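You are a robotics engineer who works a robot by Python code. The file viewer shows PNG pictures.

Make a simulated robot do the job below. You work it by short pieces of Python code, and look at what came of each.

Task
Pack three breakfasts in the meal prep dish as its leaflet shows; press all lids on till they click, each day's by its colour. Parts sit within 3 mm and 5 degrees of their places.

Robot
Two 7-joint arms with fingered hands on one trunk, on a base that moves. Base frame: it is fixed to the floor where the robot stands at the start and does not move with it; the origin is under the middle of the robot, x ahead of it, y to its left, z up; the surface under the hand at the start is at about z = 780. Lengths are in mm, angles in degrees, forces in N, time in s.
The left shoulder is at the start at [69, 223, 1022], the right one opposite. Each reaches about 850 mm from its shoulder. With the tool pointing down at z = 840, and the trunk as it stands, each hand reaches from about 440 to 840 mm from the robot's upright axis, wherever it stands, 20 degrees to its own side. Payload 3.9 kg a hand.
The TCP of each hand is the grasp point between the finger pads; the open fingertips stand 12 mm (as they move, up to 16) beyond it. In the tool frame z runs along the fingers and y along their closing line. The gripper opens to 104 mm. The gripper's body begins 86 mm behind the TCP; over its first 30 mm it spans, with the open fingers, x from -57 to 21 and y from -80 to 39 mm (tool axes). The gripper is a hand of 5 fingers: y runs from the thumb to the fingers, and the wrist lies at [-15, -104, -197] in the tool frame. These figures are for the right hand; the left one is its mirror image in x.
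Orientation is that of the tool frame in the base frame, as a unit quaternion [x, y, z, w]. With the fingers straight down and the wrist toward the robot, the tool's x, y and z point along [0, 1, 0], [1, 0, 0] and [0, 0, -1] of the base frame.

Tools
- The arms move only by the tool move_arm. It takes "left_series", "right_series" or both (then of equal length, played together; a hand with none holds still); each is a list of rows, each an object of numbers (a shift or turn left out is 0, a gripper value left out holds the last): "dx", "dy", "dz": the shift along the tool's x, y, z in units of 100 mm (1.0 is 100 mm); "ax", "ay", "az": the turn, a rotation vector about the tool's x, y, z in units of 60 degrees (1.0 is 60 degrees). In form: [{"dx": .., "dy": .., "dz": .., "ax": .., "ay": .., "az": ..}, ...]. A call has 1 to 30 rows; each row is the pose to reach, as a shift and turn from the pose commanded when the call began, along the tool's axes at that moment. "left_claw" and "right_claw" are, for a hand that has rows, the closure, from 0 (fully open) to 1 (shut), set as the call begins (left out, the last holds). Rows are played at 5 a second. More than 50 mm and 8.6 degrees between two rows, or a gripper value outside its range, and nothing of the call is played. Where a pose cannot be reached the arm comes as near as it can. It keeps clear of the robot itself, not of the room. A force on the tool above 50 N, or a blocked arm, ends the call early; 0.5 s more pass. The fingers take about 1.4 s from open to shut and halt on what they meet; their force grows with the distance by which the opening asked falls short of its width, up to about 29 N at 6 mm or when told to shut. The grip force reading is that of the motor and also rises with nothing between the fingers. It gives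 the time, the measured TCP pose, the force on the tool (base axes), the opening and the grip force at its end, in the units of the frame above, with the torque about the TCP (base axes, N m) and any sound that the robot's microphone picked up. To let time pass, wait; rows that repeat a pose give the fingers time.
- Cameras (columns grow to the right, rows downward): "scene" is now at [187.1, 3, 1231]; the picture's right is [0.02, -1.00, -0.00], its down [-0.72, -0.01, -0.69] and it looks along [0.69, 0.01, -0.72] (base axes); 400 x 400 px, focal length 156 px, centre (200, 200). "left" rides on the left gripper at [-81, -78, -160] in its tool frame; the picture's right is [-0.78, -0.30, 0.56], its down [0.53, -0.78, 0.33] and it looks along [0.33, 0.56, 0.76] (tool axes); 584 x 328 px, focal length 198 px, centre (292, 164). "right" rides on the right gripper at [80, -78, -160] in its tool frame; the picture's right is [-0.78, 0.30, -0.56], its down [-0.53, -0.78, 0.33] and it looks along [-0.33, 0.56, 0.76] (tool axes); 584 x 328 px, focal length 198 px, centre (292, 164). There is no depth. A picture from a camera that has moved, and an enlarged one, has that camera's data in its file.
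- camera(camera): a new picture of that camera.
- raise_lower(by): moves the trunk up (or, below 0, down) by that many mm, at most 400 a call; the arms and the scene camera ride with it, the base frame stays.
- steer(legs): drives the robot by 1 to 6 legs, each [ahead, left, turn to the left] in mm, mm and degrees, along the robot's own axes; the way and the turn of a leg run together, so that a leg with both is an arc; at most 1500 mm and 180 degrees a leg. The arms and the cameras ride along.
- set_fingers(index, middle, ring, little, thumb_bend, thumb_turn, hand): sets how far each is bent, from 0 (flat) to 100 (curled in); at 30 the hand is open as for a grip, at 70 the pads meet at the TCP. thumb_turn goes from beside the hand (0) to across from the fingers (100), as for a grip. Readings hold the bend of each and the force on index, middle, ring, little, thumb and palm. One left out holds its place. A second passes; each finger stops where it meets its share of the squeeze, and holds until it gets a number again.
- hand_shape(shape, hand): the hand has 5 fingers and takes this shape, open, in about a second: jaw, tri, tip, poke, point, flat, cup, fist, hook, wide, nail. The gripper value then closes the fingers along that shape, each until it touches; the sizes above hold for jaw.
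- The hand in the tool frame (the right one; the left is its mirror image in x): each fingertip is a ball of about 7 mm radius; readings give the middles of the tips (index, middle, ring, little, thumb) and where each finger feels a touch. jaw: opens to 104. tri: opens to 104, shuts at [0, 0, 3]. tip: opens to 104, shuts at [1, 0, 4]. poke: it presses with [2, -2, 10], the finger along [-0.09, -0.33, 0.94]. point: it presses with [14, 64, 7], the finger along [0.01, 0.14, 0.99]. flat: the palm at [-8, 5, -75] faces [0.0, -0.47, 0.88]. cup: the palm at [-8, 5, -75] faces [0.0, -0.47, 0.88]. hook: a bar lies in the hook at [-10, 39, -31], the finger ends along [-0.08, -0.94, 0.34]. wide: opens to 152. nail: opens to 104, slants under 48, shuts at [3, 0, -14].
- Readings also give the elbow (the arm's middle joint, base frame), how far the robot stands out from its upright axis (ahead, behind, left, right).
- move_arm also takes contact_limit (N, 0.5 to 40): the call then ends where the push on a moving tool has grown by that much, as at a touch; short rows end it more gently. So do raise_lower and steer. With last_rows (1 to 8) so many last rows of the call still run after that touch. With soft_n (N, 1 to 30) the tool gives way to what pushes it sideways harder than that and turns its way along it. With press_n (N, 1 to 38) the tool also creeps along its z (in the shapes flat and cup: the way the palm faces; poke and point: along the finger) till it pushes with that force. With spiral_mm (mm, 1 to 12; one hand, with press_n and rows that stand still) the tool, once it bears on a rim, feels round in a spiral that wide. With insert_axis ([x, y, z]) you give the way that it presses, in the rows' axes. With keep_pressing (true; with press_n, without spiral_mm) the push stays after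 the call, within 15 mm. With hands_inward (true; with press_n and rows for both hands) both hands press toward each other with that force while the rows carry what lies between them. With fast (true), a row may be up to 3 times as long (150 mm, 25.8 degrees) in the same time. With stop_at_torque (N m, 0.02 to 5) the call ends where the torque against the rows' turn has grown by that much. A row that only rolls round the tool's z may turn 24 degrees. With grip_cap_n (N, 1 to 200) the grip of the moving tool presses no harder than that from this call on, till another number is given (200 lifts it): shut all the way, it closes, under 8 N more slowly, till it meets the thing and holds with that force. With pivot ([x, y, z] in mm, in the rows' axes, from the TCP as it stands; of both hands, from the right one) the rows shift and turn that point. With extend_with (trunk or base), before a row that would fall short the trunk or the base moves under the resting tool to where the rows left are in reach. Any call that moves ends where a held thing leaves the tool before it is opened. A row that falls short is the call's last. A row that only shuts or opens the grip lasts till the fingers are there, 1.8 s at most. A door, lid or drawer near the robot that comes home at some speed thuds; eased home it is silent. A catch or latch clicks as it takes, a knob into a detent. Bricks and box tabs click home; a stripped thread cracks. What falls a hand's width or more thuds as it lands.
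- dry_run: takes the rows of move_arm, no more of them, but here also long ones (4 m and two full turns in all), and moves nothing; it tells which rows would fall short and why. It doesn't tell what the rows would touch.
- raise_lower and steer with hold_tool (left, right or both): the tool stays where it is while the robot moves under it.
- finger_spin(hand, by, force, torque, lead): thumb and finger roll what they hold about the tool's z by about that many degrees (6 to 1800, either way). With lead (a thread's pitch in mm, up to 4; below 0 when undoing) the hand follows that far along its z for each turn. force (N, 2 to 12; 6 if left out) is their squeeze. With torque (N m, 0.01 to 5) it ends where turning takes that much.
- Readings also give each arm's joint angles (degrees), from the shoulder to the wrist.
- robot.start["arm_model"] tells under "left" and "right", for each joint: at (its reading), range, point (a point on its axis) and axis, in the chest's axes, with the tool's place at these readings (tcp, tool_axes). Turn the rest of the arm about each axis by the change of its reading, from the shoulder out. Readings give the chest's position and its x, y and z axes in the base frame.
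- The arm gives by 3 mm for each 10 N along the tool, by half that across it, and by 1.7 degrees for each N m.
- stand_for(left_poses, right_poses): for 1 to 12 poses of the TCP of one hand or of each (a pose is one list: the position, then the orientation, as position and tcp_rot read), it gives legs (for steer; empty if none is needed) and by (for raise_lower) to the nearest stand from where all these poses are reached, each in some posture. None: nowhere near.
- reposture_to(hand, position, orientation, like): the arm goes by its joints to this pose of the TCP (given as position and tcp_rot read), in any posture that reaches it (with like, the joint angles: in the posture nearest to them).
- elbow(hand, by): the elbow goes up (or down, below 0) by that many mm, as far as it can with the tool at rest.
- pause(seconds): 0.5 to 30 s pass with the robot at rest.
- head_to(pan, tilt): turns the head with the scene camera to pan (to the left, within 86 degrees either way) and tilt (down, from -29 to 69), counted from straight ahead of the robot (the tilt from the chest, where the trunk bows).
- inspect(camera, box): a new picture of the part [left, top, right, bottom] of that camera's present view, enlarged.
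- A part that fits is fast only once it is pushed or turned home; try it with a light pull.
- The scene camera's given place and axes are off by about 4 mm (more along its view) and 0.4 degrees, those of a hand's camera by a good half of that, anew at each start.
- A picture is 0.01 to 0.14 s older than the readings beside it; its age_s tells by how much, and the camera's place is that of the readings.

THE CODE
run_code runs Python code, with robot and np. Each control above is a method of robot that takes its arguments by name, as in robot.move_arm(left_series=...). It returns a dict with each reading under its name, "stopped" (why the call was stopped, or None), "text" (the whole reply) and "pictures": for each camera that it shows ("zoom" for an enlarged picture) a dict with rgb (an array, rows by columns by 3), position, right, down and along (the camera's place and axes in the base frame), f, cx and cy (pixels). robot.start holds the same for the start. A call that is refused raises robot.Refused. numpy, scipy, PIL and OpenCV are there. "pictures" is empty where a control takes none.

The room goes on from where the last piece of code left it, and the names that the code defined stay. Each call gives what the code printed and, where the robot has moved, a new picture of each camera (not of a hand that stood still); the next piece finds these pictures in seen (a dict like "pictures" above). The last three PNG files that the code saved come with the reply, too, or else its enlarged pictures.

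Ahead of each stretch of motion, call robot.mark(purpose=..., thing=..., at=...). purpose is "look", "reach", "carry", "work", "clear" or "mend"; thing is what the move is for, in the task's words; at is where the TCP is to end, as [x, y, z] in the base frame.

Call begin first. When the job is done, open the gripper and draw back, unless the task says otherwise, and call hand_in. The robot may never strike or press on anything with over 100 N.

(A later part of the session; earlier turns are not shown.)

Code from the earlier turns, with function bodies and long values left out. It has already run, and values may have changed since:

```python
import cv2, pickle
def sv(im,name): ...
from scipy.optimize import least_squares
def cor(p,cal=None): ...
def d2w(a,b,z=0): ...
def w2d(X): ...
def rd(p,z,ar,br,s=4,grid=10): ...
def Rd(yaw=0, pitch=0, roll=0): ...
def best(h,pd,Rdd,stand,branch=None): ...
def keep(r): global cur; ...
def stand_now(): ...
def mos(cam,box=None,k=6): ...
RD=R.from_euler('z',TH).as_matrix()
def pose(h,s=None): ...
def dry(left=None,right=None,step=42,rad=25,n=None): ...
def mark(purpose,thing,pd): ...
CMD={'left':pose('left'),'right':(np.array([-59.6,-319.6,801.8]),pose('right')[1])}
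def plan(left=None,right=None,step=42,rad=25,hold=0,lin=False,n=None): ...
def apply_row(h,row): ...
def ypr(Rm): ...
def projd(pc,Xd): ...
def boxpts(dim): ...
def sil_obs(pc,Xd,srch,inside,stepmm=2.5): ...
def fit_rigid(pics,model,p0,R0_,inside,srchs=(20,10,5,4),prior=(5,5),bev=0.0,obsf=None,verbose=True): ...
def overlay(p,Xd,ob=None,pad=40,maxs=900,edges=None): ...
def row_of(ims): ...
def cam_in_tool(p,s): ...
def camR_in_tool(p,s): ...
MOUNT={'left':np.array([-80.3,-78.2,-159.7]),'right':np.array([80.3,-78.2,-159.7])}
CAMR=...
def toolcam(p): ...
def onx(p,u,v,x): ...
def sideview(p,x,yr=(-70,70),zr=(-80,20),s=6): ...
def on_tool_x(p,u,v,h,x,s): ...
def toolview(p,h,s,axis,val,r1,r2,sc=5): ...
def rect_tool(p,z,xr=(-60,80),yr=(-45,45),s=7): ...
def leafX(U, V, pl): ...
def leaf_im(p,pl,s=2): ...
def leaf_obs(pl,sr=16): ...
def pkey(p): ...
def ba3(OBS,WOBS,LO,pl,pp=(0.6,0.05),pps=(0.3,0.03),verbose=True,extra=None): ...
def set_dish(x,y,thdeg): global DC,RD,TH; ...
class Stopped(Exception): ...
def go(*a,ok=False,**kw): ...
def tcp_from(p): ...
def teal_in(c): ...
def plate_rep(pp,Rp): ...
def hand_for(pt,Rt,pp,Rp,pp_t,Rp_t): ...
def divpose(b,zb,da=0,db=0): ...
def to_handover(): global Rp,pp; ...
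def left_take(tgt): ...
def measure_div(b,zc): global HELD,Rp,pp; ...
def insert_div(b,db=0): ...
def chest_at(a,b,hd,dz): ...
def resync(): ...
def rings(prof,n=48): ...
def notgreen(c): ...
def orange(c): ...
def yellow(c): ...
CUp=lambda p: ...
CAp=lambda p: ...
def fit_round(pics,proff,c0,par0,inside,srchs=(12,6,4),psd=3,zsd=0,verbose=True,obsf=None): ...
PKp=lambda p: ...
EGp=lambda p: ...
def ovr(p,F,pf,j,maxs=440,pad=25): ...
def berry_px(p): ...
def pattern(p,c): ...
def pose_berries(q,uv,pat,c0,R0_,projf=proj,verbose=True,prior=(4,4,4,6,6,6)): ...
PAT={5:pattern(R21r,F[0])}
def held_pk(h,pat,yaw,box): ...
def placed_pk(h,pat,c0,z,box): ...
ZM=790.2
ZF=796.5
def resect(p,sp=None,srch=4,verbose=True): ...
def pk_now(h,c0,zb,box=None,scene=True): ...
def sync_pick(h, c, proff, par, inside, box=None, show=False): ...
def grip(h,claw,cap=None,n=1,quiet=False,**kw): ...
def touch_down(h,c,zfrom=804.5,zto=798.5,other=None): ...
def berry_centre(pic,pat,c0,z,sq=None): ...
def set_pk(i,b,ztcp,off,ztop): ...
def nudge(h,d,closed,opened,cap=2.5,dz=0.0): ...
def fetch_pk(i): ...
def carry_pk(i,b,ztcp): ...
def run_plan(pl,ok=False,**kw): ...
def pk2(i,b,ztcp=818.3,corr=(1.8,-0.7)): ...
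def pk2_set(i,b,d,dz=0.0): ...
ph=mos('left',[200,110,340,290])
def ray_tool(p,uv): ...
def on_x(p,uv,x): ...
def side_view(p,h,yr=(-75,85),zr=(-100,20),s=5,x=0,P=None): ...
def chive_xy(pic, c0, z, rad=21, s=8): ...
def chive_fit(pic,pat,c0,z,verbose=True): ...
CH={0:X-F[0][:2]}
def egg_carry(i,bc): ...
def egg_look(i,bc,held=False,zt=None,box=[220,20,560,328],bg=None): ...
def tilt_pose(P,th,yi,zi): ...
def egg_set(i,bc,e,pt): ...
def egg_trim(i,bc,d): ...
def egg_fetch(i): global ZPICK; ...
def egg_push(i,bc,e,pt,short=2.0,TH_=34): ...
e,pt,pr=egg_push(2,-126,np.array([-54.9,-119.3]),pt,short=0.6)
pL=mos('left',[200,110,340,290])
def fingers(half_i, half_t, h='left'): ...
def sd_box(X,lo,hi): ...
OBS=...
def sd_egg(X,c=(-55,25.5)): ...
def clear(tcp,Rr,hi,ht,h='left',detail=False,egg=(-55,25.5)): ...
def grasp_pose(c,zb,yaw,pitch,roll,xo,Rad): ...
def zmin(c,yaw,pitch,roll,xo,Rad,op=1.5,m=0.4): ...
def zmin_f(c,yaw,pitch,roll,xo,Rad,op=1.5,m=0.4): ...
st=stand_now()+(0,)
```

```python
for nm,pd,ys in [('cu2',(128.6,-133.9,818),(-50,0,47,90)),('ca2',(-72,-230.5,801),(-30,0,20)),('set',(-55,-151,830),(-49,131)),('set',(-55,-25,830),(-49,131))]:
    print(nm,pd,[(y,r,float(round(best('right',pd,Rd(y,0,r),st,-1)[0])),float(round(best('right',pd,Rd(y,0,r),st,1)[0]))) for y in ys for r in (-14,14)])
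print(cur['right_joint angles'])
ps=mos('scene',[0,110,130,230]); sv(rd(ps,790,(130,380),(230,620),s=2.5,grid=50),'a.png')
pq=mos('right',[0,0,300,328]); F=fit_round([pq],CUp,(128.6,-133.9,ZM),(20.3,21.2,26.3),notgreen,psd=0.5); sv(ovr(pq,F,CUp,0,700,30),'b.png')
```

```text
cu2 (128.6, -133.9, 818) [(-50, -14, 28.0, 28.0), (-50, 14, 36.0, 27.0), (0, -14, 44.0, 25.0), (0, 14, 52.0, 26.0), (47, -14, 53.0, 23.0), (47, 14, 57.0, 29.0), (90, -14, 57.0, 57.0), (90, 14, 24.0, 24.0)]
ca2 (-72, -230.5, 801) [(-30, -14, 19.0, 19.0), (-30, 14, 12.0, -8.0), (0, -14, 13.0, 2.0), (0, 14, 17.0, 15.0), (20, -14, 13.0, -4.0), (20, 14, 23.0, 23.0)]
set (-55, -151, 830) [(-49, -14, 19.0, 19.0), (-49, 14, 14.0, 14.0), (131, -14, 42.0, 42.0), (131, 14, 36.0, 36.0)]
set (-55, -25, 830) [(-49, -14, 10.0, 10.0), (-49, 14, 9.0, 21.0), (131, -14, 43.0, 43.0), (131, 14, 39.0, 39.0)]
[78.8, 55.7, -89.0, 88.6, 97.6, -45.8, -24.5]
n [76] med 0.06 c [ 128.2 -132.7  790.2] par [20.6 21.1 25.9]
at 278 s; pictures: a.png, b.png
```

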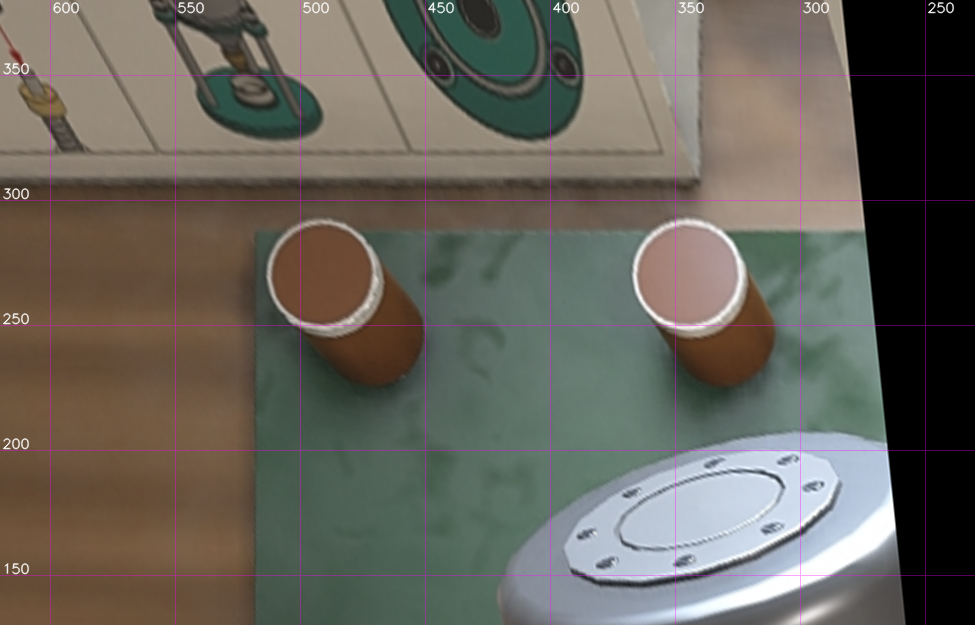

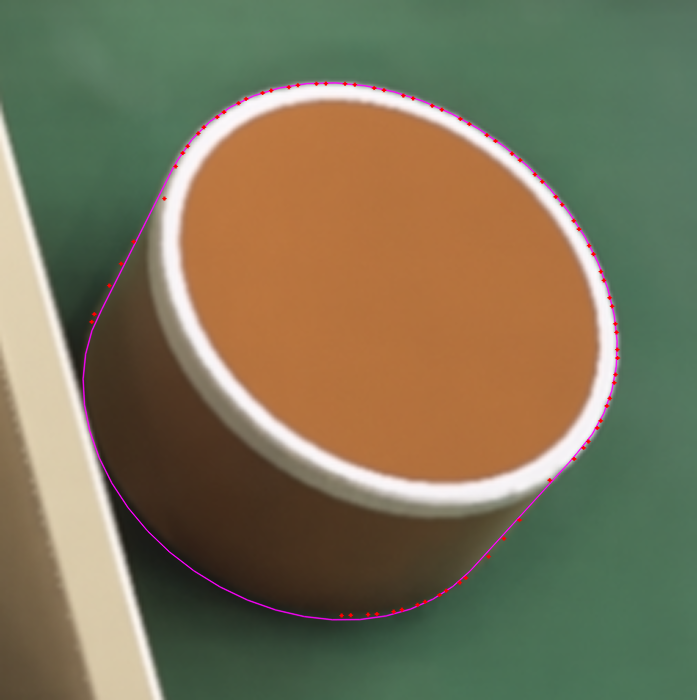

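```python
def zmin_f(c,yaw,pitch,roll,xo,Rad,op=1.5,m=0.4,h='left'):
    lo,hi_=812,845
    for _ in range(12):
        z=(lo+hi_)/2; t,Rr,hi,ht=grasp_pose(c,z,yaw,pitch,roll,xo,Rad)
        if clear(t,Rr,hi+op,ht+op,h)>m: hi_=z
        else: lo=z
    return hi_
for Rad in (21.0,24.1):
  for c in ((-55.4,-25.2),(-56,-24.6),(-56.5,-24)):
    res=[(zmin_f(c,y,0,r,xo,Rad,h='right'),y,r,xo) for y in (124,127,130,133,136) for r in (18,10,0) for xo in (0,-1.5,-3,-4.5)]; res.sort()
    z,y,r,xo=res[0]; t,Rr,hi,ht=grasp_pose(c,z,y,0,r,xo,Rad)
    print(Rad,c,[tuple(round(v,1) for v in r) for r in res[:3]],{k:float(v) for k,v in clear(t,Rr,hi+1.5,ht+1.5,'right',detail=True).items()})
print(CMD['right'][0],ypr(CMD['right'][1]),pose('right')[0])
dry(right=[((128,-133,880),Rd(90,0,12)),((128,-133,817),None),((128,-133,880),None),((-55,-151,880),Rd(131,0,12)),((-55,-151,830),None)])
```

```text
21.0 (-55.4, -25.2) [(829.6, 130, 0, -4.5), (829.9, 130, 10, -4.5), (829.9, 130, 18, 0)] {'I:front': 1.9, 'T:right': 2.0, 'T:div': 0.4, 'T:rib': 0.7}
21.0 (-56, -24.6) [(827.5, 130, 0, -4.5), (827.7, 130, 18, -3), (827.7, 130, 10, -3)] {'I:front': 0.5, 'T:right': 1.9, 'T:div': 0.4, 'T:rib': 0.9}
21.0 (-56.5, -24) [(826.2, 127, 10, -4.5), (826.3, 127, 0, -4.5), (826.5, 127, 18, -4.5)] {'I:front': 2.6, 'I:egg': 2.1, 'T:right': 2.1, 'T:div': 1.0, 'T:rib': 0.4}
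24.1 (-55.4, -25.2) [(833.0, 130, 10, -3), (833.0, 130, 18, -3), (833.0, 127, 18, -4.5)] {'I:front': 1.6, 'T:right': 0.4, 'T:div': 0.8, 'T:rib': 0.4}
24.1 (-56, -24.6) [(832.4, 130, 10, -3), (832.4, 130, 18, -3), (832.5, 127, 10, -4.5)] {'I:front': 0.9, 'T:right': 1.0, 'T:div': 1.0, 'T:rib': 0.4}
24.1 (-56.5, -24) [(831.8, 130, 18, -3), (831.9, 127, 0, -4.5), (831.9, 127, 10, -4.5)] {'I:front': 0.8, 'T:right': 1.9, 'T:div': 1.1, 'T:rib': 0.4}
[ 110. -270.  900.] [47.  0. -0.] [ 110.5 -270.5  900.7]
18 rows: right hand would fall short: row 15 (row 15: the arm would meet the other arm; short by 9.0 mm and 2.0 degrees; another posture of the arm reaches the last pose; with extend_with the robot looks for a place from which the rows are in reach)
right fingertips at the last pose, as now bent (base frame): [[359.0, -56.0, 828.0], [396.0, -96.0, 876.0], [414.0, -93.0, 881.0], [425.0, -90.0, 885.0], [395.0, -146.0, 829.0]]
at 278 s; pictures: scene
```

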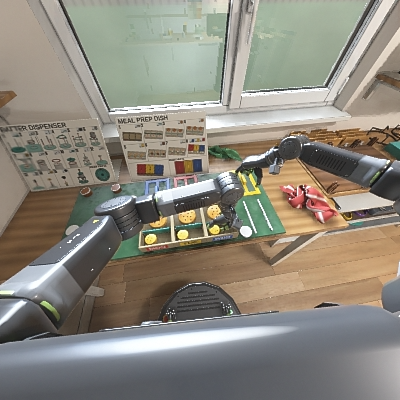

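```python
def fit_disc(pic,c0,Rad,feat,sgn,okf=None,zsd=2.0,rsd=0.05,srchs=(7,3,1.5),n=90,verbose=True,tilt=0,thr=12):
    # a level circle's edge: feat(rgb) rises (sgn=+1) or falls (sgn=-1) going outward
    pc=cor(pic); rgb=pic['rgb'].astype(np.float32); G=cv2.GaussianBlur(feat(rgb).astype(np.float32),(0,0),1.0)
    t=np.linspace(0,2*np.pi,n,endpoint=False); U=np.c_[np.cos(t),np.sin(t),0*t]; x=np.zeros(6); c0=np.array(c0,float); sc=np.array([10,10,zsd,rsd,tilt,tilt])
    def pts(x,u,dr=0):
        y=x*sc; Q=u*np.reshape(Rad+y[3]+dr,(-1,1)); Q=Q+np.outer(Q[:,0]*np.radians(y[4])+Q[:,1]*np.radians(y[5]),[0,0,1]); return c0+y[:3]+Q
    def samp(I,uv): return cv2.remap(I,(uv[:,0]-0.5).astype(np.float32)[None],(uv[:,1]-0.5).astype(np.float32)[None],cv2.INTER_LINEAR)[0]
    for sr in srchs:
        dr=np.arange(-sr,sr+.01,0.1); ob=[]
        for k in range(n):
            uv=projd(pc,pts(x,np.tile(U[k],(len(dr),1)),dr)); g=samp(G,uv); d=sgn*(g[6:]-g[:-6])
            if okf is not None:
                ci=samp(rgb,projd(pc,pts(x,np.tile(U[k],(len(dr),1)),dr-0.8)))[3:-3]; co=samp(rgb,projd(pc,pts(x,np.tile(U[k],(len(dr),1)),dr+0.8)))[3:-3]; dm=np.where(okf(ci,co),d,0)
            else: dm=d
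            j=dm.argmax()
            if dm[j]>thr and 0<j<len(d)-1:
                lo,hi=max(0,j-4),min(len(d),j+5); w=np.maximum(d[lo:hi]-0.5*d[j],0); jj=(w*np.arange(lo,hi)).sum()/w.sum()+3
                ob.append((k,np.array([np.interp(jj,np.arange(len(dr)),uv[:,0]),np.interp(jj,np.arange(len(dr)),uv[:,1])])))
        K=np.array([o[0] for o in ob]); UV=np.array([o[1] for o in ob]); C=w2d(pc['position'])
        D=w2d(pc['position']+pc['along']+np.outer((UV[:,0]-pc['cx'])/pc['f'],pc['right'])+np.outer((UV[:,1]-pc['cy'])/pc['f'],pc['down']))-C
        def f(x):
            y=x*sc; c=c0+y[:3]; nn=np.array([-np.radians(y[4]),-np.radians(y[5]),1]); X=C+D*(((c-C)@nn)/(D@nn))[:,None]
            e=(np.linalg.norm(X-c,axis=1)-Rad-y[3])/0.15; fs=max(1.5,sr); return np.r_[np.sign(e)*fs*np.sqrt(np.log1p((e/fs)**2))*0.5,x]
        s=least_squares(f,x); x=s.x
    y=x*sc
    if verbose: print(' disc n',len(ob),'med',round(0.3*np.median(np.abs(s.fun[:-6])),2),'c',(c0+y[:3]).round(2).tolist(),'R',round(Rad+y[3],2),y[4:].round(1) if tilt else '')
    return c0+y[:3],Rad+y[3],UV,projd(pc,pts(x,U))
def show_disc(pic,Fd,pad=120,size=500):
    uv=Fd[3]; l,t=np.maximum(uv.min(0)-pad,0).astype(int); r_,b=(uv.max(0)+pad).astype(int); im=pic['rgb'][t:b,l:r_]; s=size/im.shape[0]; im=cv2.resize(im,None,fx=s,fy=s,interpolation=cv2.INTER_CUBIC)
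    cv2.polylines(im,[np.round(((uv-(l,t))*s-.5)*16).astype(np.int32)],True,(255,0,255),1,cv2.LINE_AA,4)
    for u in Fd[2]: cv2.circle(im,tuple(np.round(((u-(l,t))*s-.5)*16).astype(int)),22,(0,0,255),-1,cv2.LINE_AA,4)
    return im
blue=lambda c:c[...,2]
cup_ok=lambda ci,co:(ci[:,0]-ci[:,2]>25)&(co[:,2]>0.8*co[:,0])&(co[:,2]>90)
Fd=fit_disc(pq,(128.2,-132.7,816.2),19.3,blue,1,cup_ok,zsd=0.01,rsd=2); RIN=Fd[1]
CMD['left']=(pt,CMD['left'][1]); p_=CMD['left'][0]
cL=np.array([244.9,330.0]); cR=np.array([128.4,-133.3])
gL,RL,_,_=grasp_pose(cL,813.2,-30,0,-10,3,21); gR,RR,_,_=grasp_pose(cR,813.2,90,0,10,-3,21)
WL=[((p_[0],p_[1]-4,882),None),((gL[0],gL[1],882),RL),((gL[0],gL[1],842),None)]
WR=[((gR[0],gR[1]-30,890),RR),((gR[0],gR[1],842),None)]
dry(left=WL,right=WR,rad=20)
```

```text
disc n 90 med 0.03 c [128.17, -132.72, 816.2] R 19.29 
18 rows: every row is in reach
left fingertips at the last pose, as now bent (base frame): [[841.0, 233.0, 837.0], [831.0, 271.0, 887.0], [843.0, 285.0, 892.0], [852.0, 294.0, 895.0], [800.0, 281.0, 838.0]]
right fingertips at the last pose, as now bent (base frame): [[575.0, -99.0, 839.0], [575.0, -153.0, 888.0], [590.0, -163.0, 894.0], [601.0, -168.0, 898.0], [543.0, -191.0, 841.0]]
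at 278 s; pictures: scene
```

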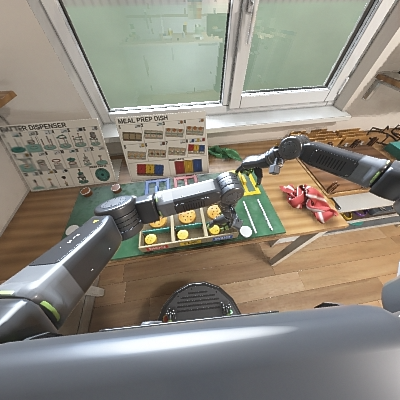

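```python
mark('reach','syrup cup',(gR[0],gR[1],817))
go(left=WL,right=WR,rad=20,hold=1,left_claw=0.46,right_claw=0.46)
HB={'left':[220,100,440,300],'right':[150,100,370,300]}
def at_cmd(p,h=None):
    # the picture with its camera put where the commanded pose says
    h=p['cam']; pt,Rt=CMD[h]; q=dict(p); q['position']=d2w(*(pt+Rt@MOUNT[h])); q['right'],q['down'],q['along']=(RD@Rt@CAMR[h]).T; return q
def cup_rel(h,c0,z0=816.2,name=None):
    p=mos(h,HB[h]); q=at_cmd(p); Fd=fit_disc(q,(c0[0],c0[1],z0),RIN,blue,1,cup_ok,zsd=2.0,rsd=0.03)
    F=fit_round([q],CUp,(Fd[0][0],Fd[0][1],Fd[0][2]-26),(20.6,21.1,26),notgreen,psd=0.1,zsd=2,srchs=(6,4))
    if name: sv(show_disc(q,Fd),name)
    return Fd[0],F[0]+[0,0,26]
print(cup_rel('left',cL,name='a.png')); print(cup_rel('right',cR,name='b.png'))
```

```text
t 282.4 stopped: None []
  left [249.6 333.7 841.1] [-30.    0.1 -10.3] F [ 0.8 -0.5  0.1] M [0.01, 0.0, 0.0] gap 55.1 ff [0.0, 0.1, 0.1, 0.1, 0.1, 0.0] 
     q [59.7, 38.7, -47.8, 42.6, 88.3, -59.0, -36.1] elbow [-119.2  410.3 1069.8] 
     tips [[-0.3, 35.0, 4.1], [7.5, -3.6, -48.3], [24.4, -7.3, -56.9], [36.8, -8.4, -62.2], [0.0, -36.3, 2.9]]
  right [ 132.8 -133.   844.4] [89.7  0.  10.1] F [ 0.5  0.5 -1. ] M [0.01, -0.02, 0.0] gap 56.5 ff [0.2, 0.0, 0.1, 0.1, 0.0, 0.0] 
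     q [73.4, 19.9, -82.9, 44.3, 116.5, -76.0, -74.7] elbow [-104.8 -326.3 1101.7] 
     tips [[-0.9, 34.6, 4.2], [-9.2, -3.8, -46.5], [-24.6, -6.9, -55.0], [-36.0, -7.9, -61.2], [0.7, -36.4, 3.2]]
  | left joints allow a turn about the tool's z of: [10.0, -110.0]
  | right joints allow a turn about the tool's z of: [190.0, -10.0]
 disc n 90 med 0.02 c [242.5, 330.0, 818.34] R 19.3 
n [96] med 0.08 c [243.1 330.  791.1] par [20.6 21.1 26. ]
(array([242.5, 330. , 818.3]), array([243.1, 330. , 817.1]))
 disc n 90 med 0.02 c [126.2, -133.96, 815.23] R 19.29 
n [82] med 0.04 c [ 126.4 -133.7  788.6] par [20.6 21.1 26. ]
(array([ 126.2, -134. ,  815.2]), array([ 126.4, -133.7,  814.6]))
at 282 s; pictures: scene, right, left, a.png, b.png
```

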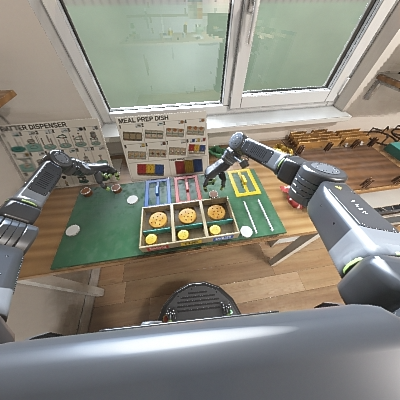

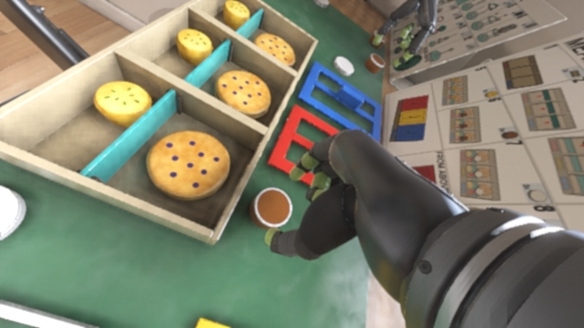

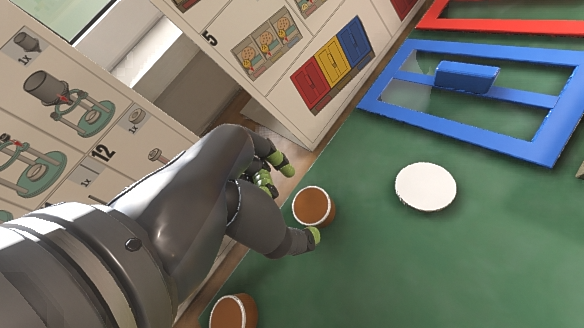

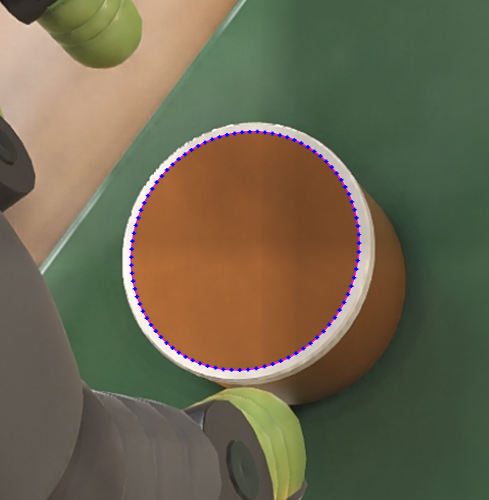

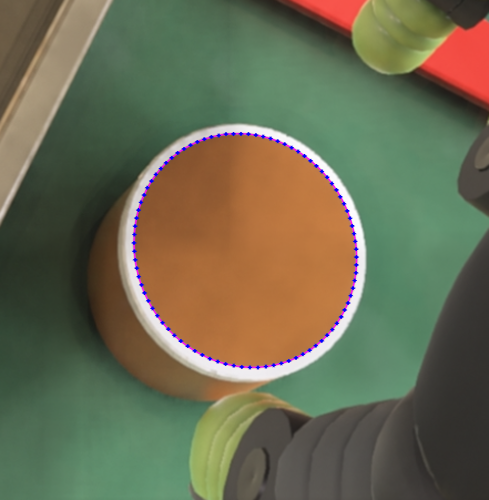

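```python
def leaf_view(p,b0,b1,s0,s1,k=8,a0=303,z0=787,lean=30):
    bs=np.arange(b0,b1,-1/k); ss=np.arange(s1,s0,-1/k); B,S=np.meshgrid(bs,ss)
    X=np.c_[a0+S.ravel()*np.sin(np.radians(lean)),B.ravel(),z0+S.ravel()*np.cos(np.radians(lean))]
    uv=projd(cor(p),X).astype(np.float32)-0.5
    return cv2.remap(p['rgb'],uv[:,0].reshape(B.shape),uv[:,1].reshape(B.shape),cv2.INTER_CUBIC)
LFs=mos('scene',[112,108,212,182]); LFr=mos('right',[380,40,584,260]); LFl=mos('left',[170,0,420,150])
sv(leaf_view(LFs,280,-160,90,220,k=4),'a.png'); sv(leaf_view(LFr,280,-160,90,220,k=4),'b.png'); sv(leaf_view(LFl,280,60,90,220,k=8),'c.png')
```

```text
at 282 s; pictures: a.png, b.png, c.png
```

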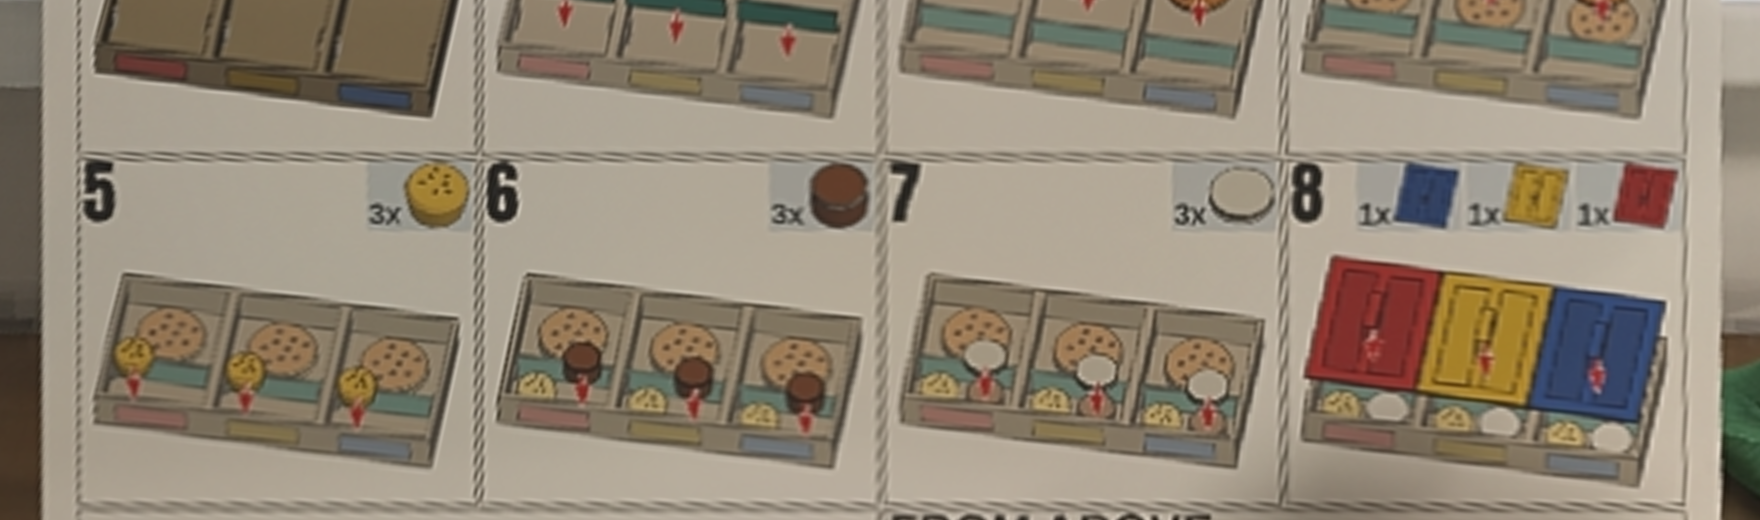

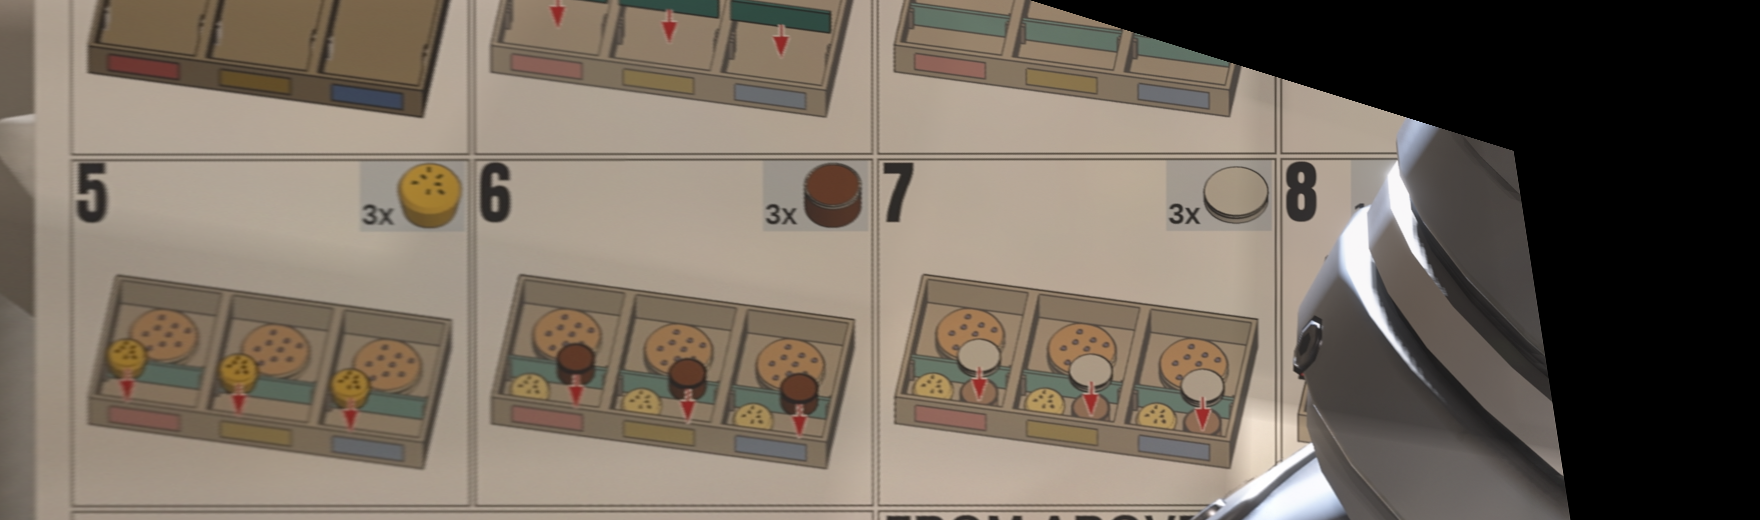

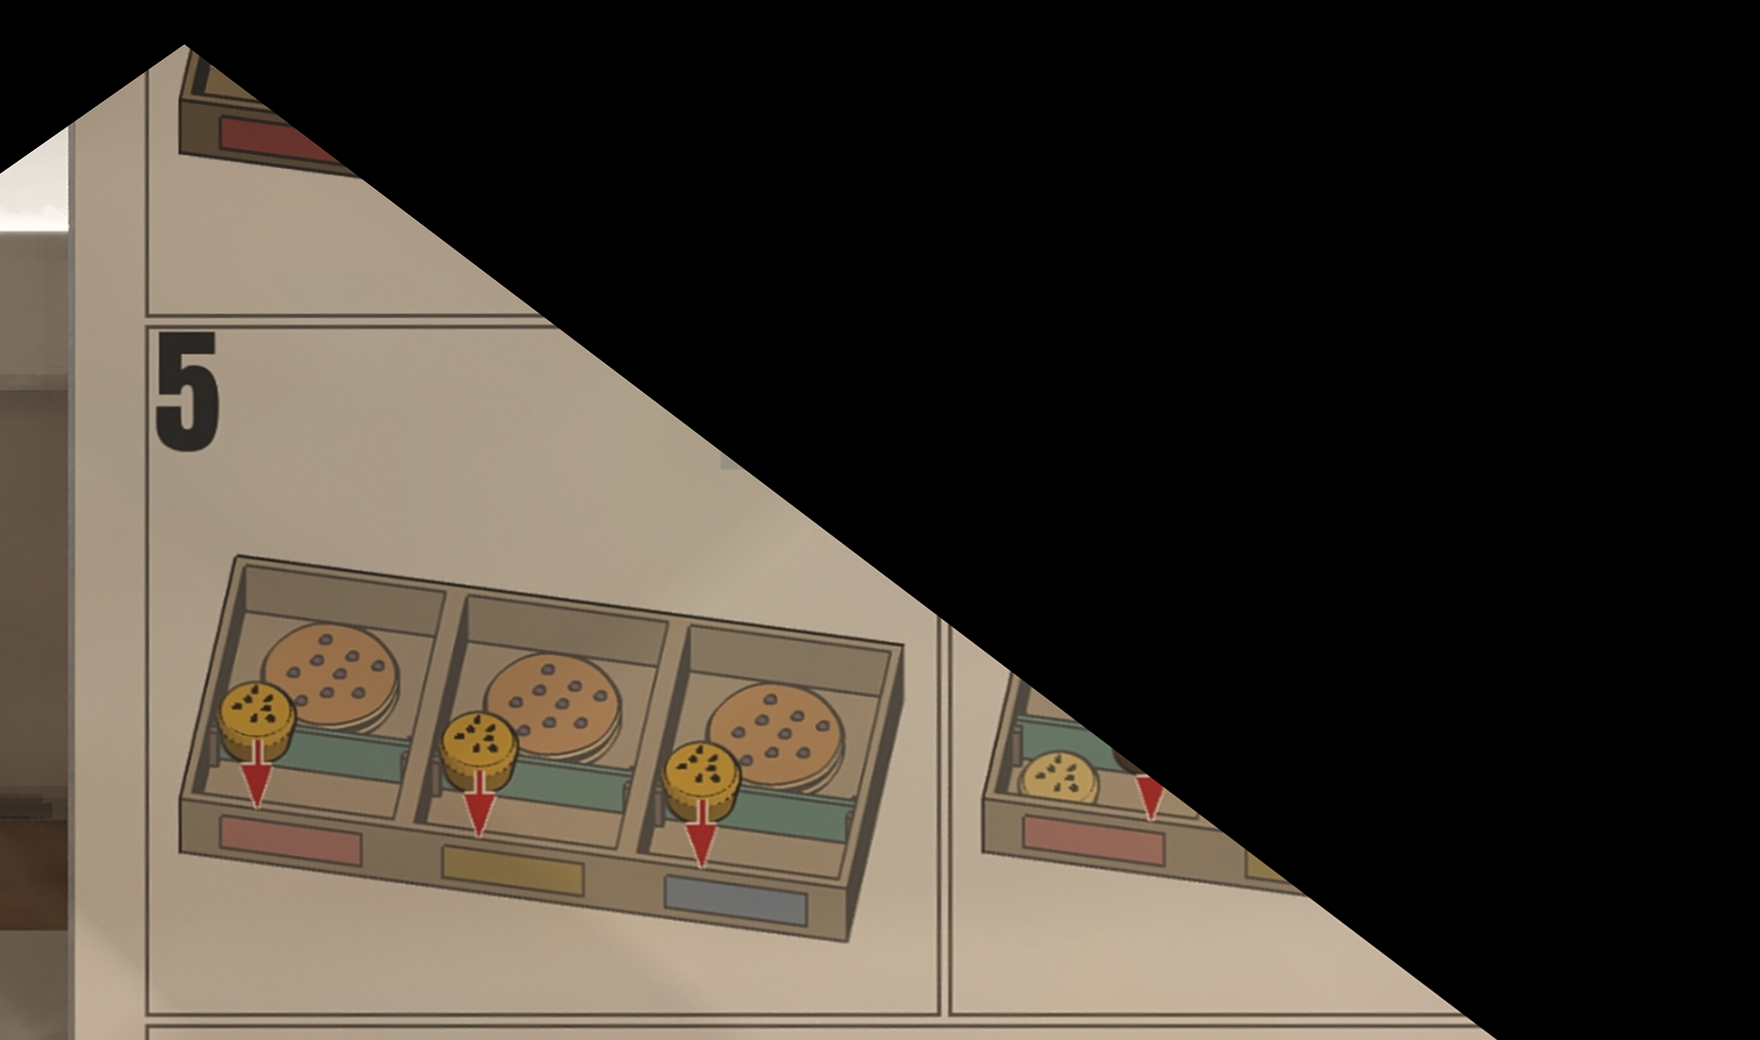

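```python
im5=leaf_view(LFl,280,60,90,220,k=8)
# corners of the rim (outer) and one upright edge in panel 5
C3=np.array([(90,189,836),(90,-189,836),(-90,189,836),(-90,-189,836),(-90,189,790.2),(-90,-189,790.2)]); C2=np.array([(237,555.5),(903.5,645),(180,797.5),(847,887),(180,852),(847,941.5)])
A5=np.linalg.lstsq(np.c_[C3,np.ones(6)],C2,rcond=None)[0]; print(A5.round(3),(np.c_[C3,np.ones(6)]@A5-C2).round(1).ravel())
def back(A,uv,z): return np.linalg.solve(A[:2].T,(np.array(uv,float)-A[3]-z*A[2]).T).T
LB=back(A5,[(326,639),(318,660),(352,656),(378,665),(340,674),(293,672),(327,692),(359,692),(301,701)],815.5)-[31.5,126]; print(LB.round(1).tolist())
def rotmatch(P_,Q):
    out=[]
    for th in np.radians(np.arange(0,360,1.0)):
        Pr=(P_-P_.mean(0))@np.array([[np.cos(th),np.sin(th)],[-np.sin(th),np.cos(th)]]); D=np.linalg.norm(Pr[:,None]-(Q-Q.mean(0))[None],axis=2); out.append((np.sqrt((D.min(1)**2).mean()),np.degrees(th)))
    return tuple(round(float(v),1) for v in min(out))
for i in (PAT if isinstance(PAT,dict) else range(len(PAT))): print(i,len(PAT[i]),'leaflet',rotmatch(LB,PAT[i]),[rotmatch(PAT[j],PAT[i]) for j in (PAT if isinstance(PAT,dict) else range(len(PAT))) if j<i])
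im7=leaf_view(LFr,65,-45,95,165,k=16); sv(im7,'a.png')
sv(cv2.resize(im5[660:900,960:1240],None,fx=5,fy=5,interpolation=cv2.INTER_CUBIC),'b.png')
```

```text
[[   0.3   -1.3]
 [  -1.8   -0.2]
 [  -0.    -1.2]
 [ 541.9 1716.1]] [-0.2 -0.   0.2  0.   0.1 -0.  -0.1  0.   0.1 -0.  -0.1  0. ]
[[24.5, 6.4], [8.6, 8.1], [14.8, -10.1], [10.8, -25.5], [0.6, -5.8], [-2.5, 20.3], [-13.6, -1.0], [-10.5, -18.6], [-22.6, 12.1]]
5 9 leaflet (0.4, 253.0) [(0.3, 333.0), (0.2, 73.0), (0.2, 283.0), (0.3, 233.0), (0.3, 333.0)]
0 9 leaflet (0.4, 280.0) []
1 9 leaflet (0.4, 180.0) [(0.1, 260.0)]
2 9 leaflet (0.4, 330.0) [(0.1, 50.0), (0.1, 150.0)]
3 9 leaflet (0.4, 20.0) [(0.1, 100.0), (0.1, 200.0), (0.1, 50.0)]
4 9 leaflet (0.5, 280.0) [(0.1, 0.0), (0.1, 100.0), (0.1, 310.0), (0.1, 260.0)]
at 282 s; pictures: a.png, b.png
```

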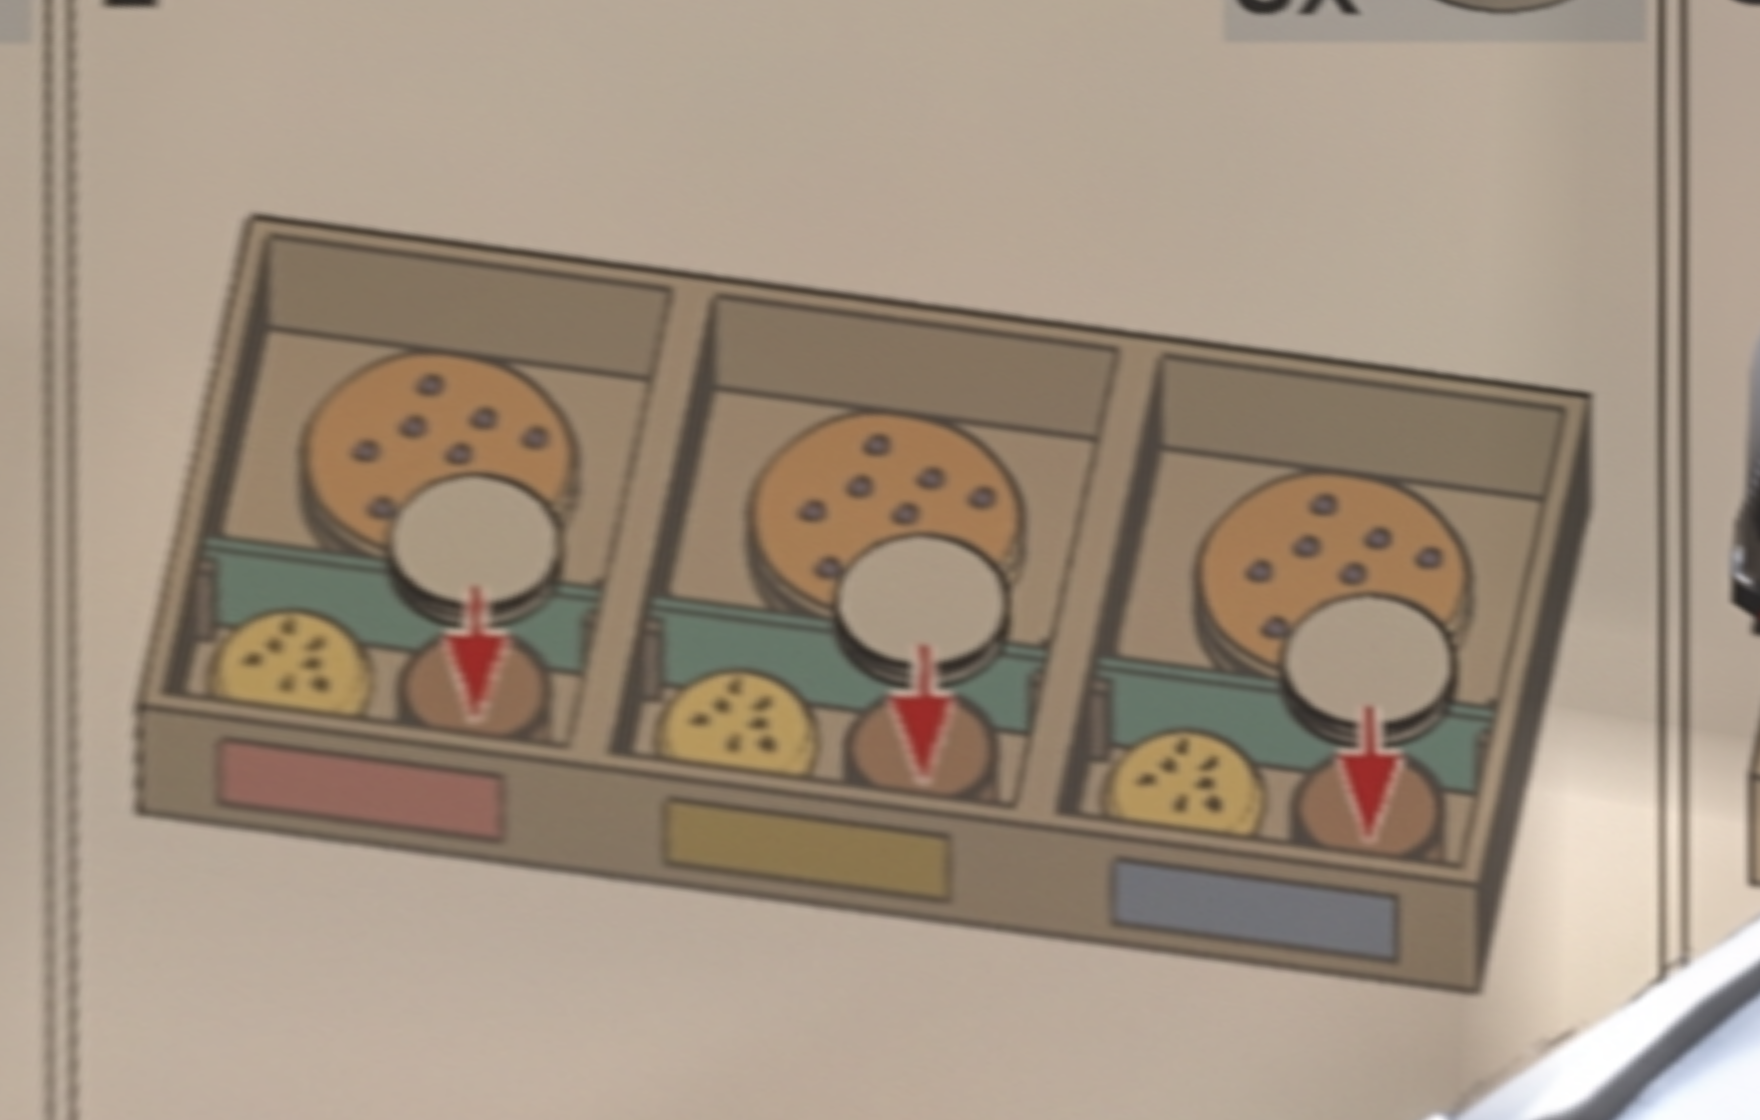

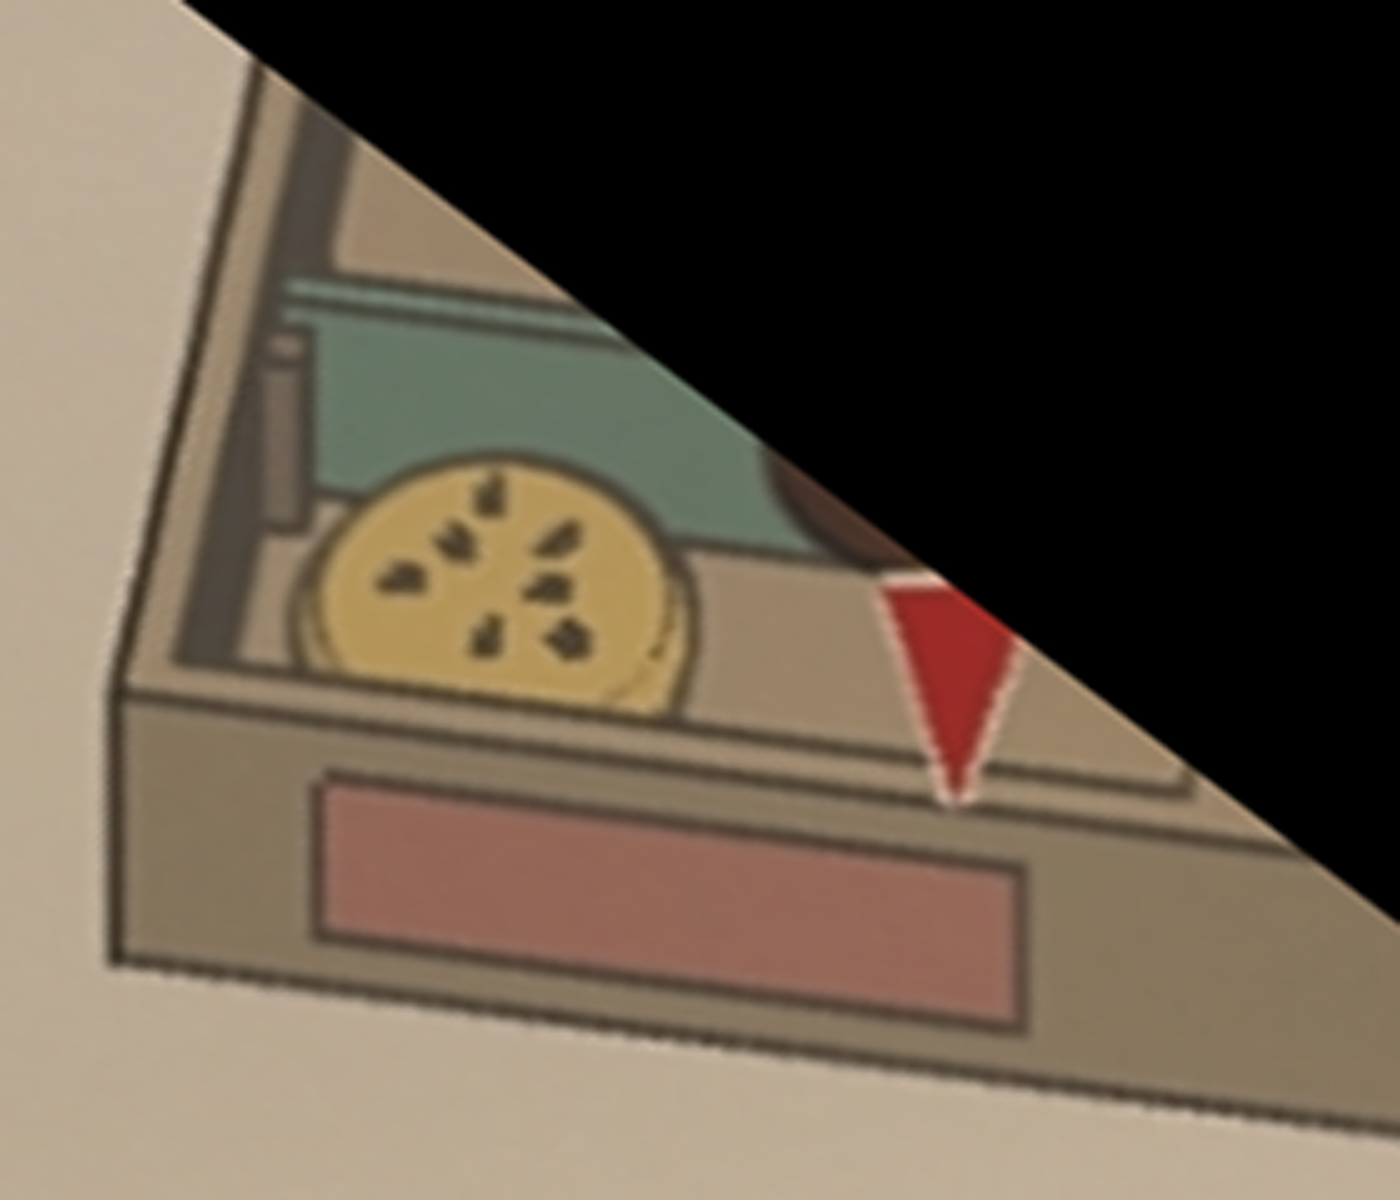

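```python
ch=np.array([(490,497),(455,542),(560,540),(402,578),(549,588),(485,638),(568,638)])/5+(960-803.4,660)
for z in (821.8,822.8,823.8):
    X=back(A5,ch,z); print(z,(X.mean(0)-CH[1].mean(0)-[0,126]).round(2))
C27=np.array([(250,216),(1588,396),(139,704),(1478,884),(138,812),(1477,991)]); A7=np.linalg.lstsq(np.c_[C3,np.ones(6)],C27,rcond=None)[0]; print(A7.round(3).tolist())
t=np.linspace(0,2*np.pi,60)
def draw(im,A,c,Rr,z,off,s,col):
    uv=(np.c_[c[0]+Rr*np.cos(t),c[1]+Rr*np.sin(t),np.full(60,z),np.ones(60)]@A-off)*s
    for u in uv: cv2.circle(im,tuple(np.round(u*16).astype(int)),20,col,-1,cv2.LINE_AA,4)
im=cv2.resize(im7[560:900,600:1100],None,fx=3,fy=3,interpolation=cv2.INTER_CUBIC)
draw(im,A7,(-55,-25.5),20.6,822.5,np.array([600,560]),3,(0,255,255)); draw(im,A7,(-55,25.5),20,821.8,np.array([600,560]),3,(0,0,255)); draw(im,A7,(-55,25.5),22.5,816.8,np.array([600,560]),3,(255,0,255))
for a in (-23.15-2,-23.15+2):
    uv=(np.array([[a,57,828.5,1],[a,-57,828.5,1]])@A7-[600,560])*3; cv2.line(im,tuple(uv[0].astype(int)),tuple(uv[1].astype(int)),(255,255,0),1)
sv(im,'a.png')
im=cv2.resize(im5[660:900,960:1240],None,fx=5,fy=5,interpolation=cv2.INTER_CUBIC); of=np.array([960-803.4,660])
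draw(im,A5,(-55,151.5),20,821.8,of,5,(0,0,255)); draw(im,A5,(-55,151.5),22.5,816.8,of,5,(255,0,255))
for a in (-23.15-2,-23.15+2):
    uv=(np.array([[a,183,828.5,1],[a,69,828.5,1]])@A5-of)*5; cv2.line(im,tuple(uv[0].astype(int)),tuple(uv[1].astype(int)),(255,255,0),1)
sv(im[200:900,100:1000],'b.png')
```

```text
821.8 [-56.2  27.4]
822.8 [-57.   27.2]
823.8 [-57.9  27.1]
[[0.614, -2.711], [-3.541, -0.475], [0.022, -2.347], [845.497, 2512.227]]
at 282 s; pictures: a.png, b.png
```

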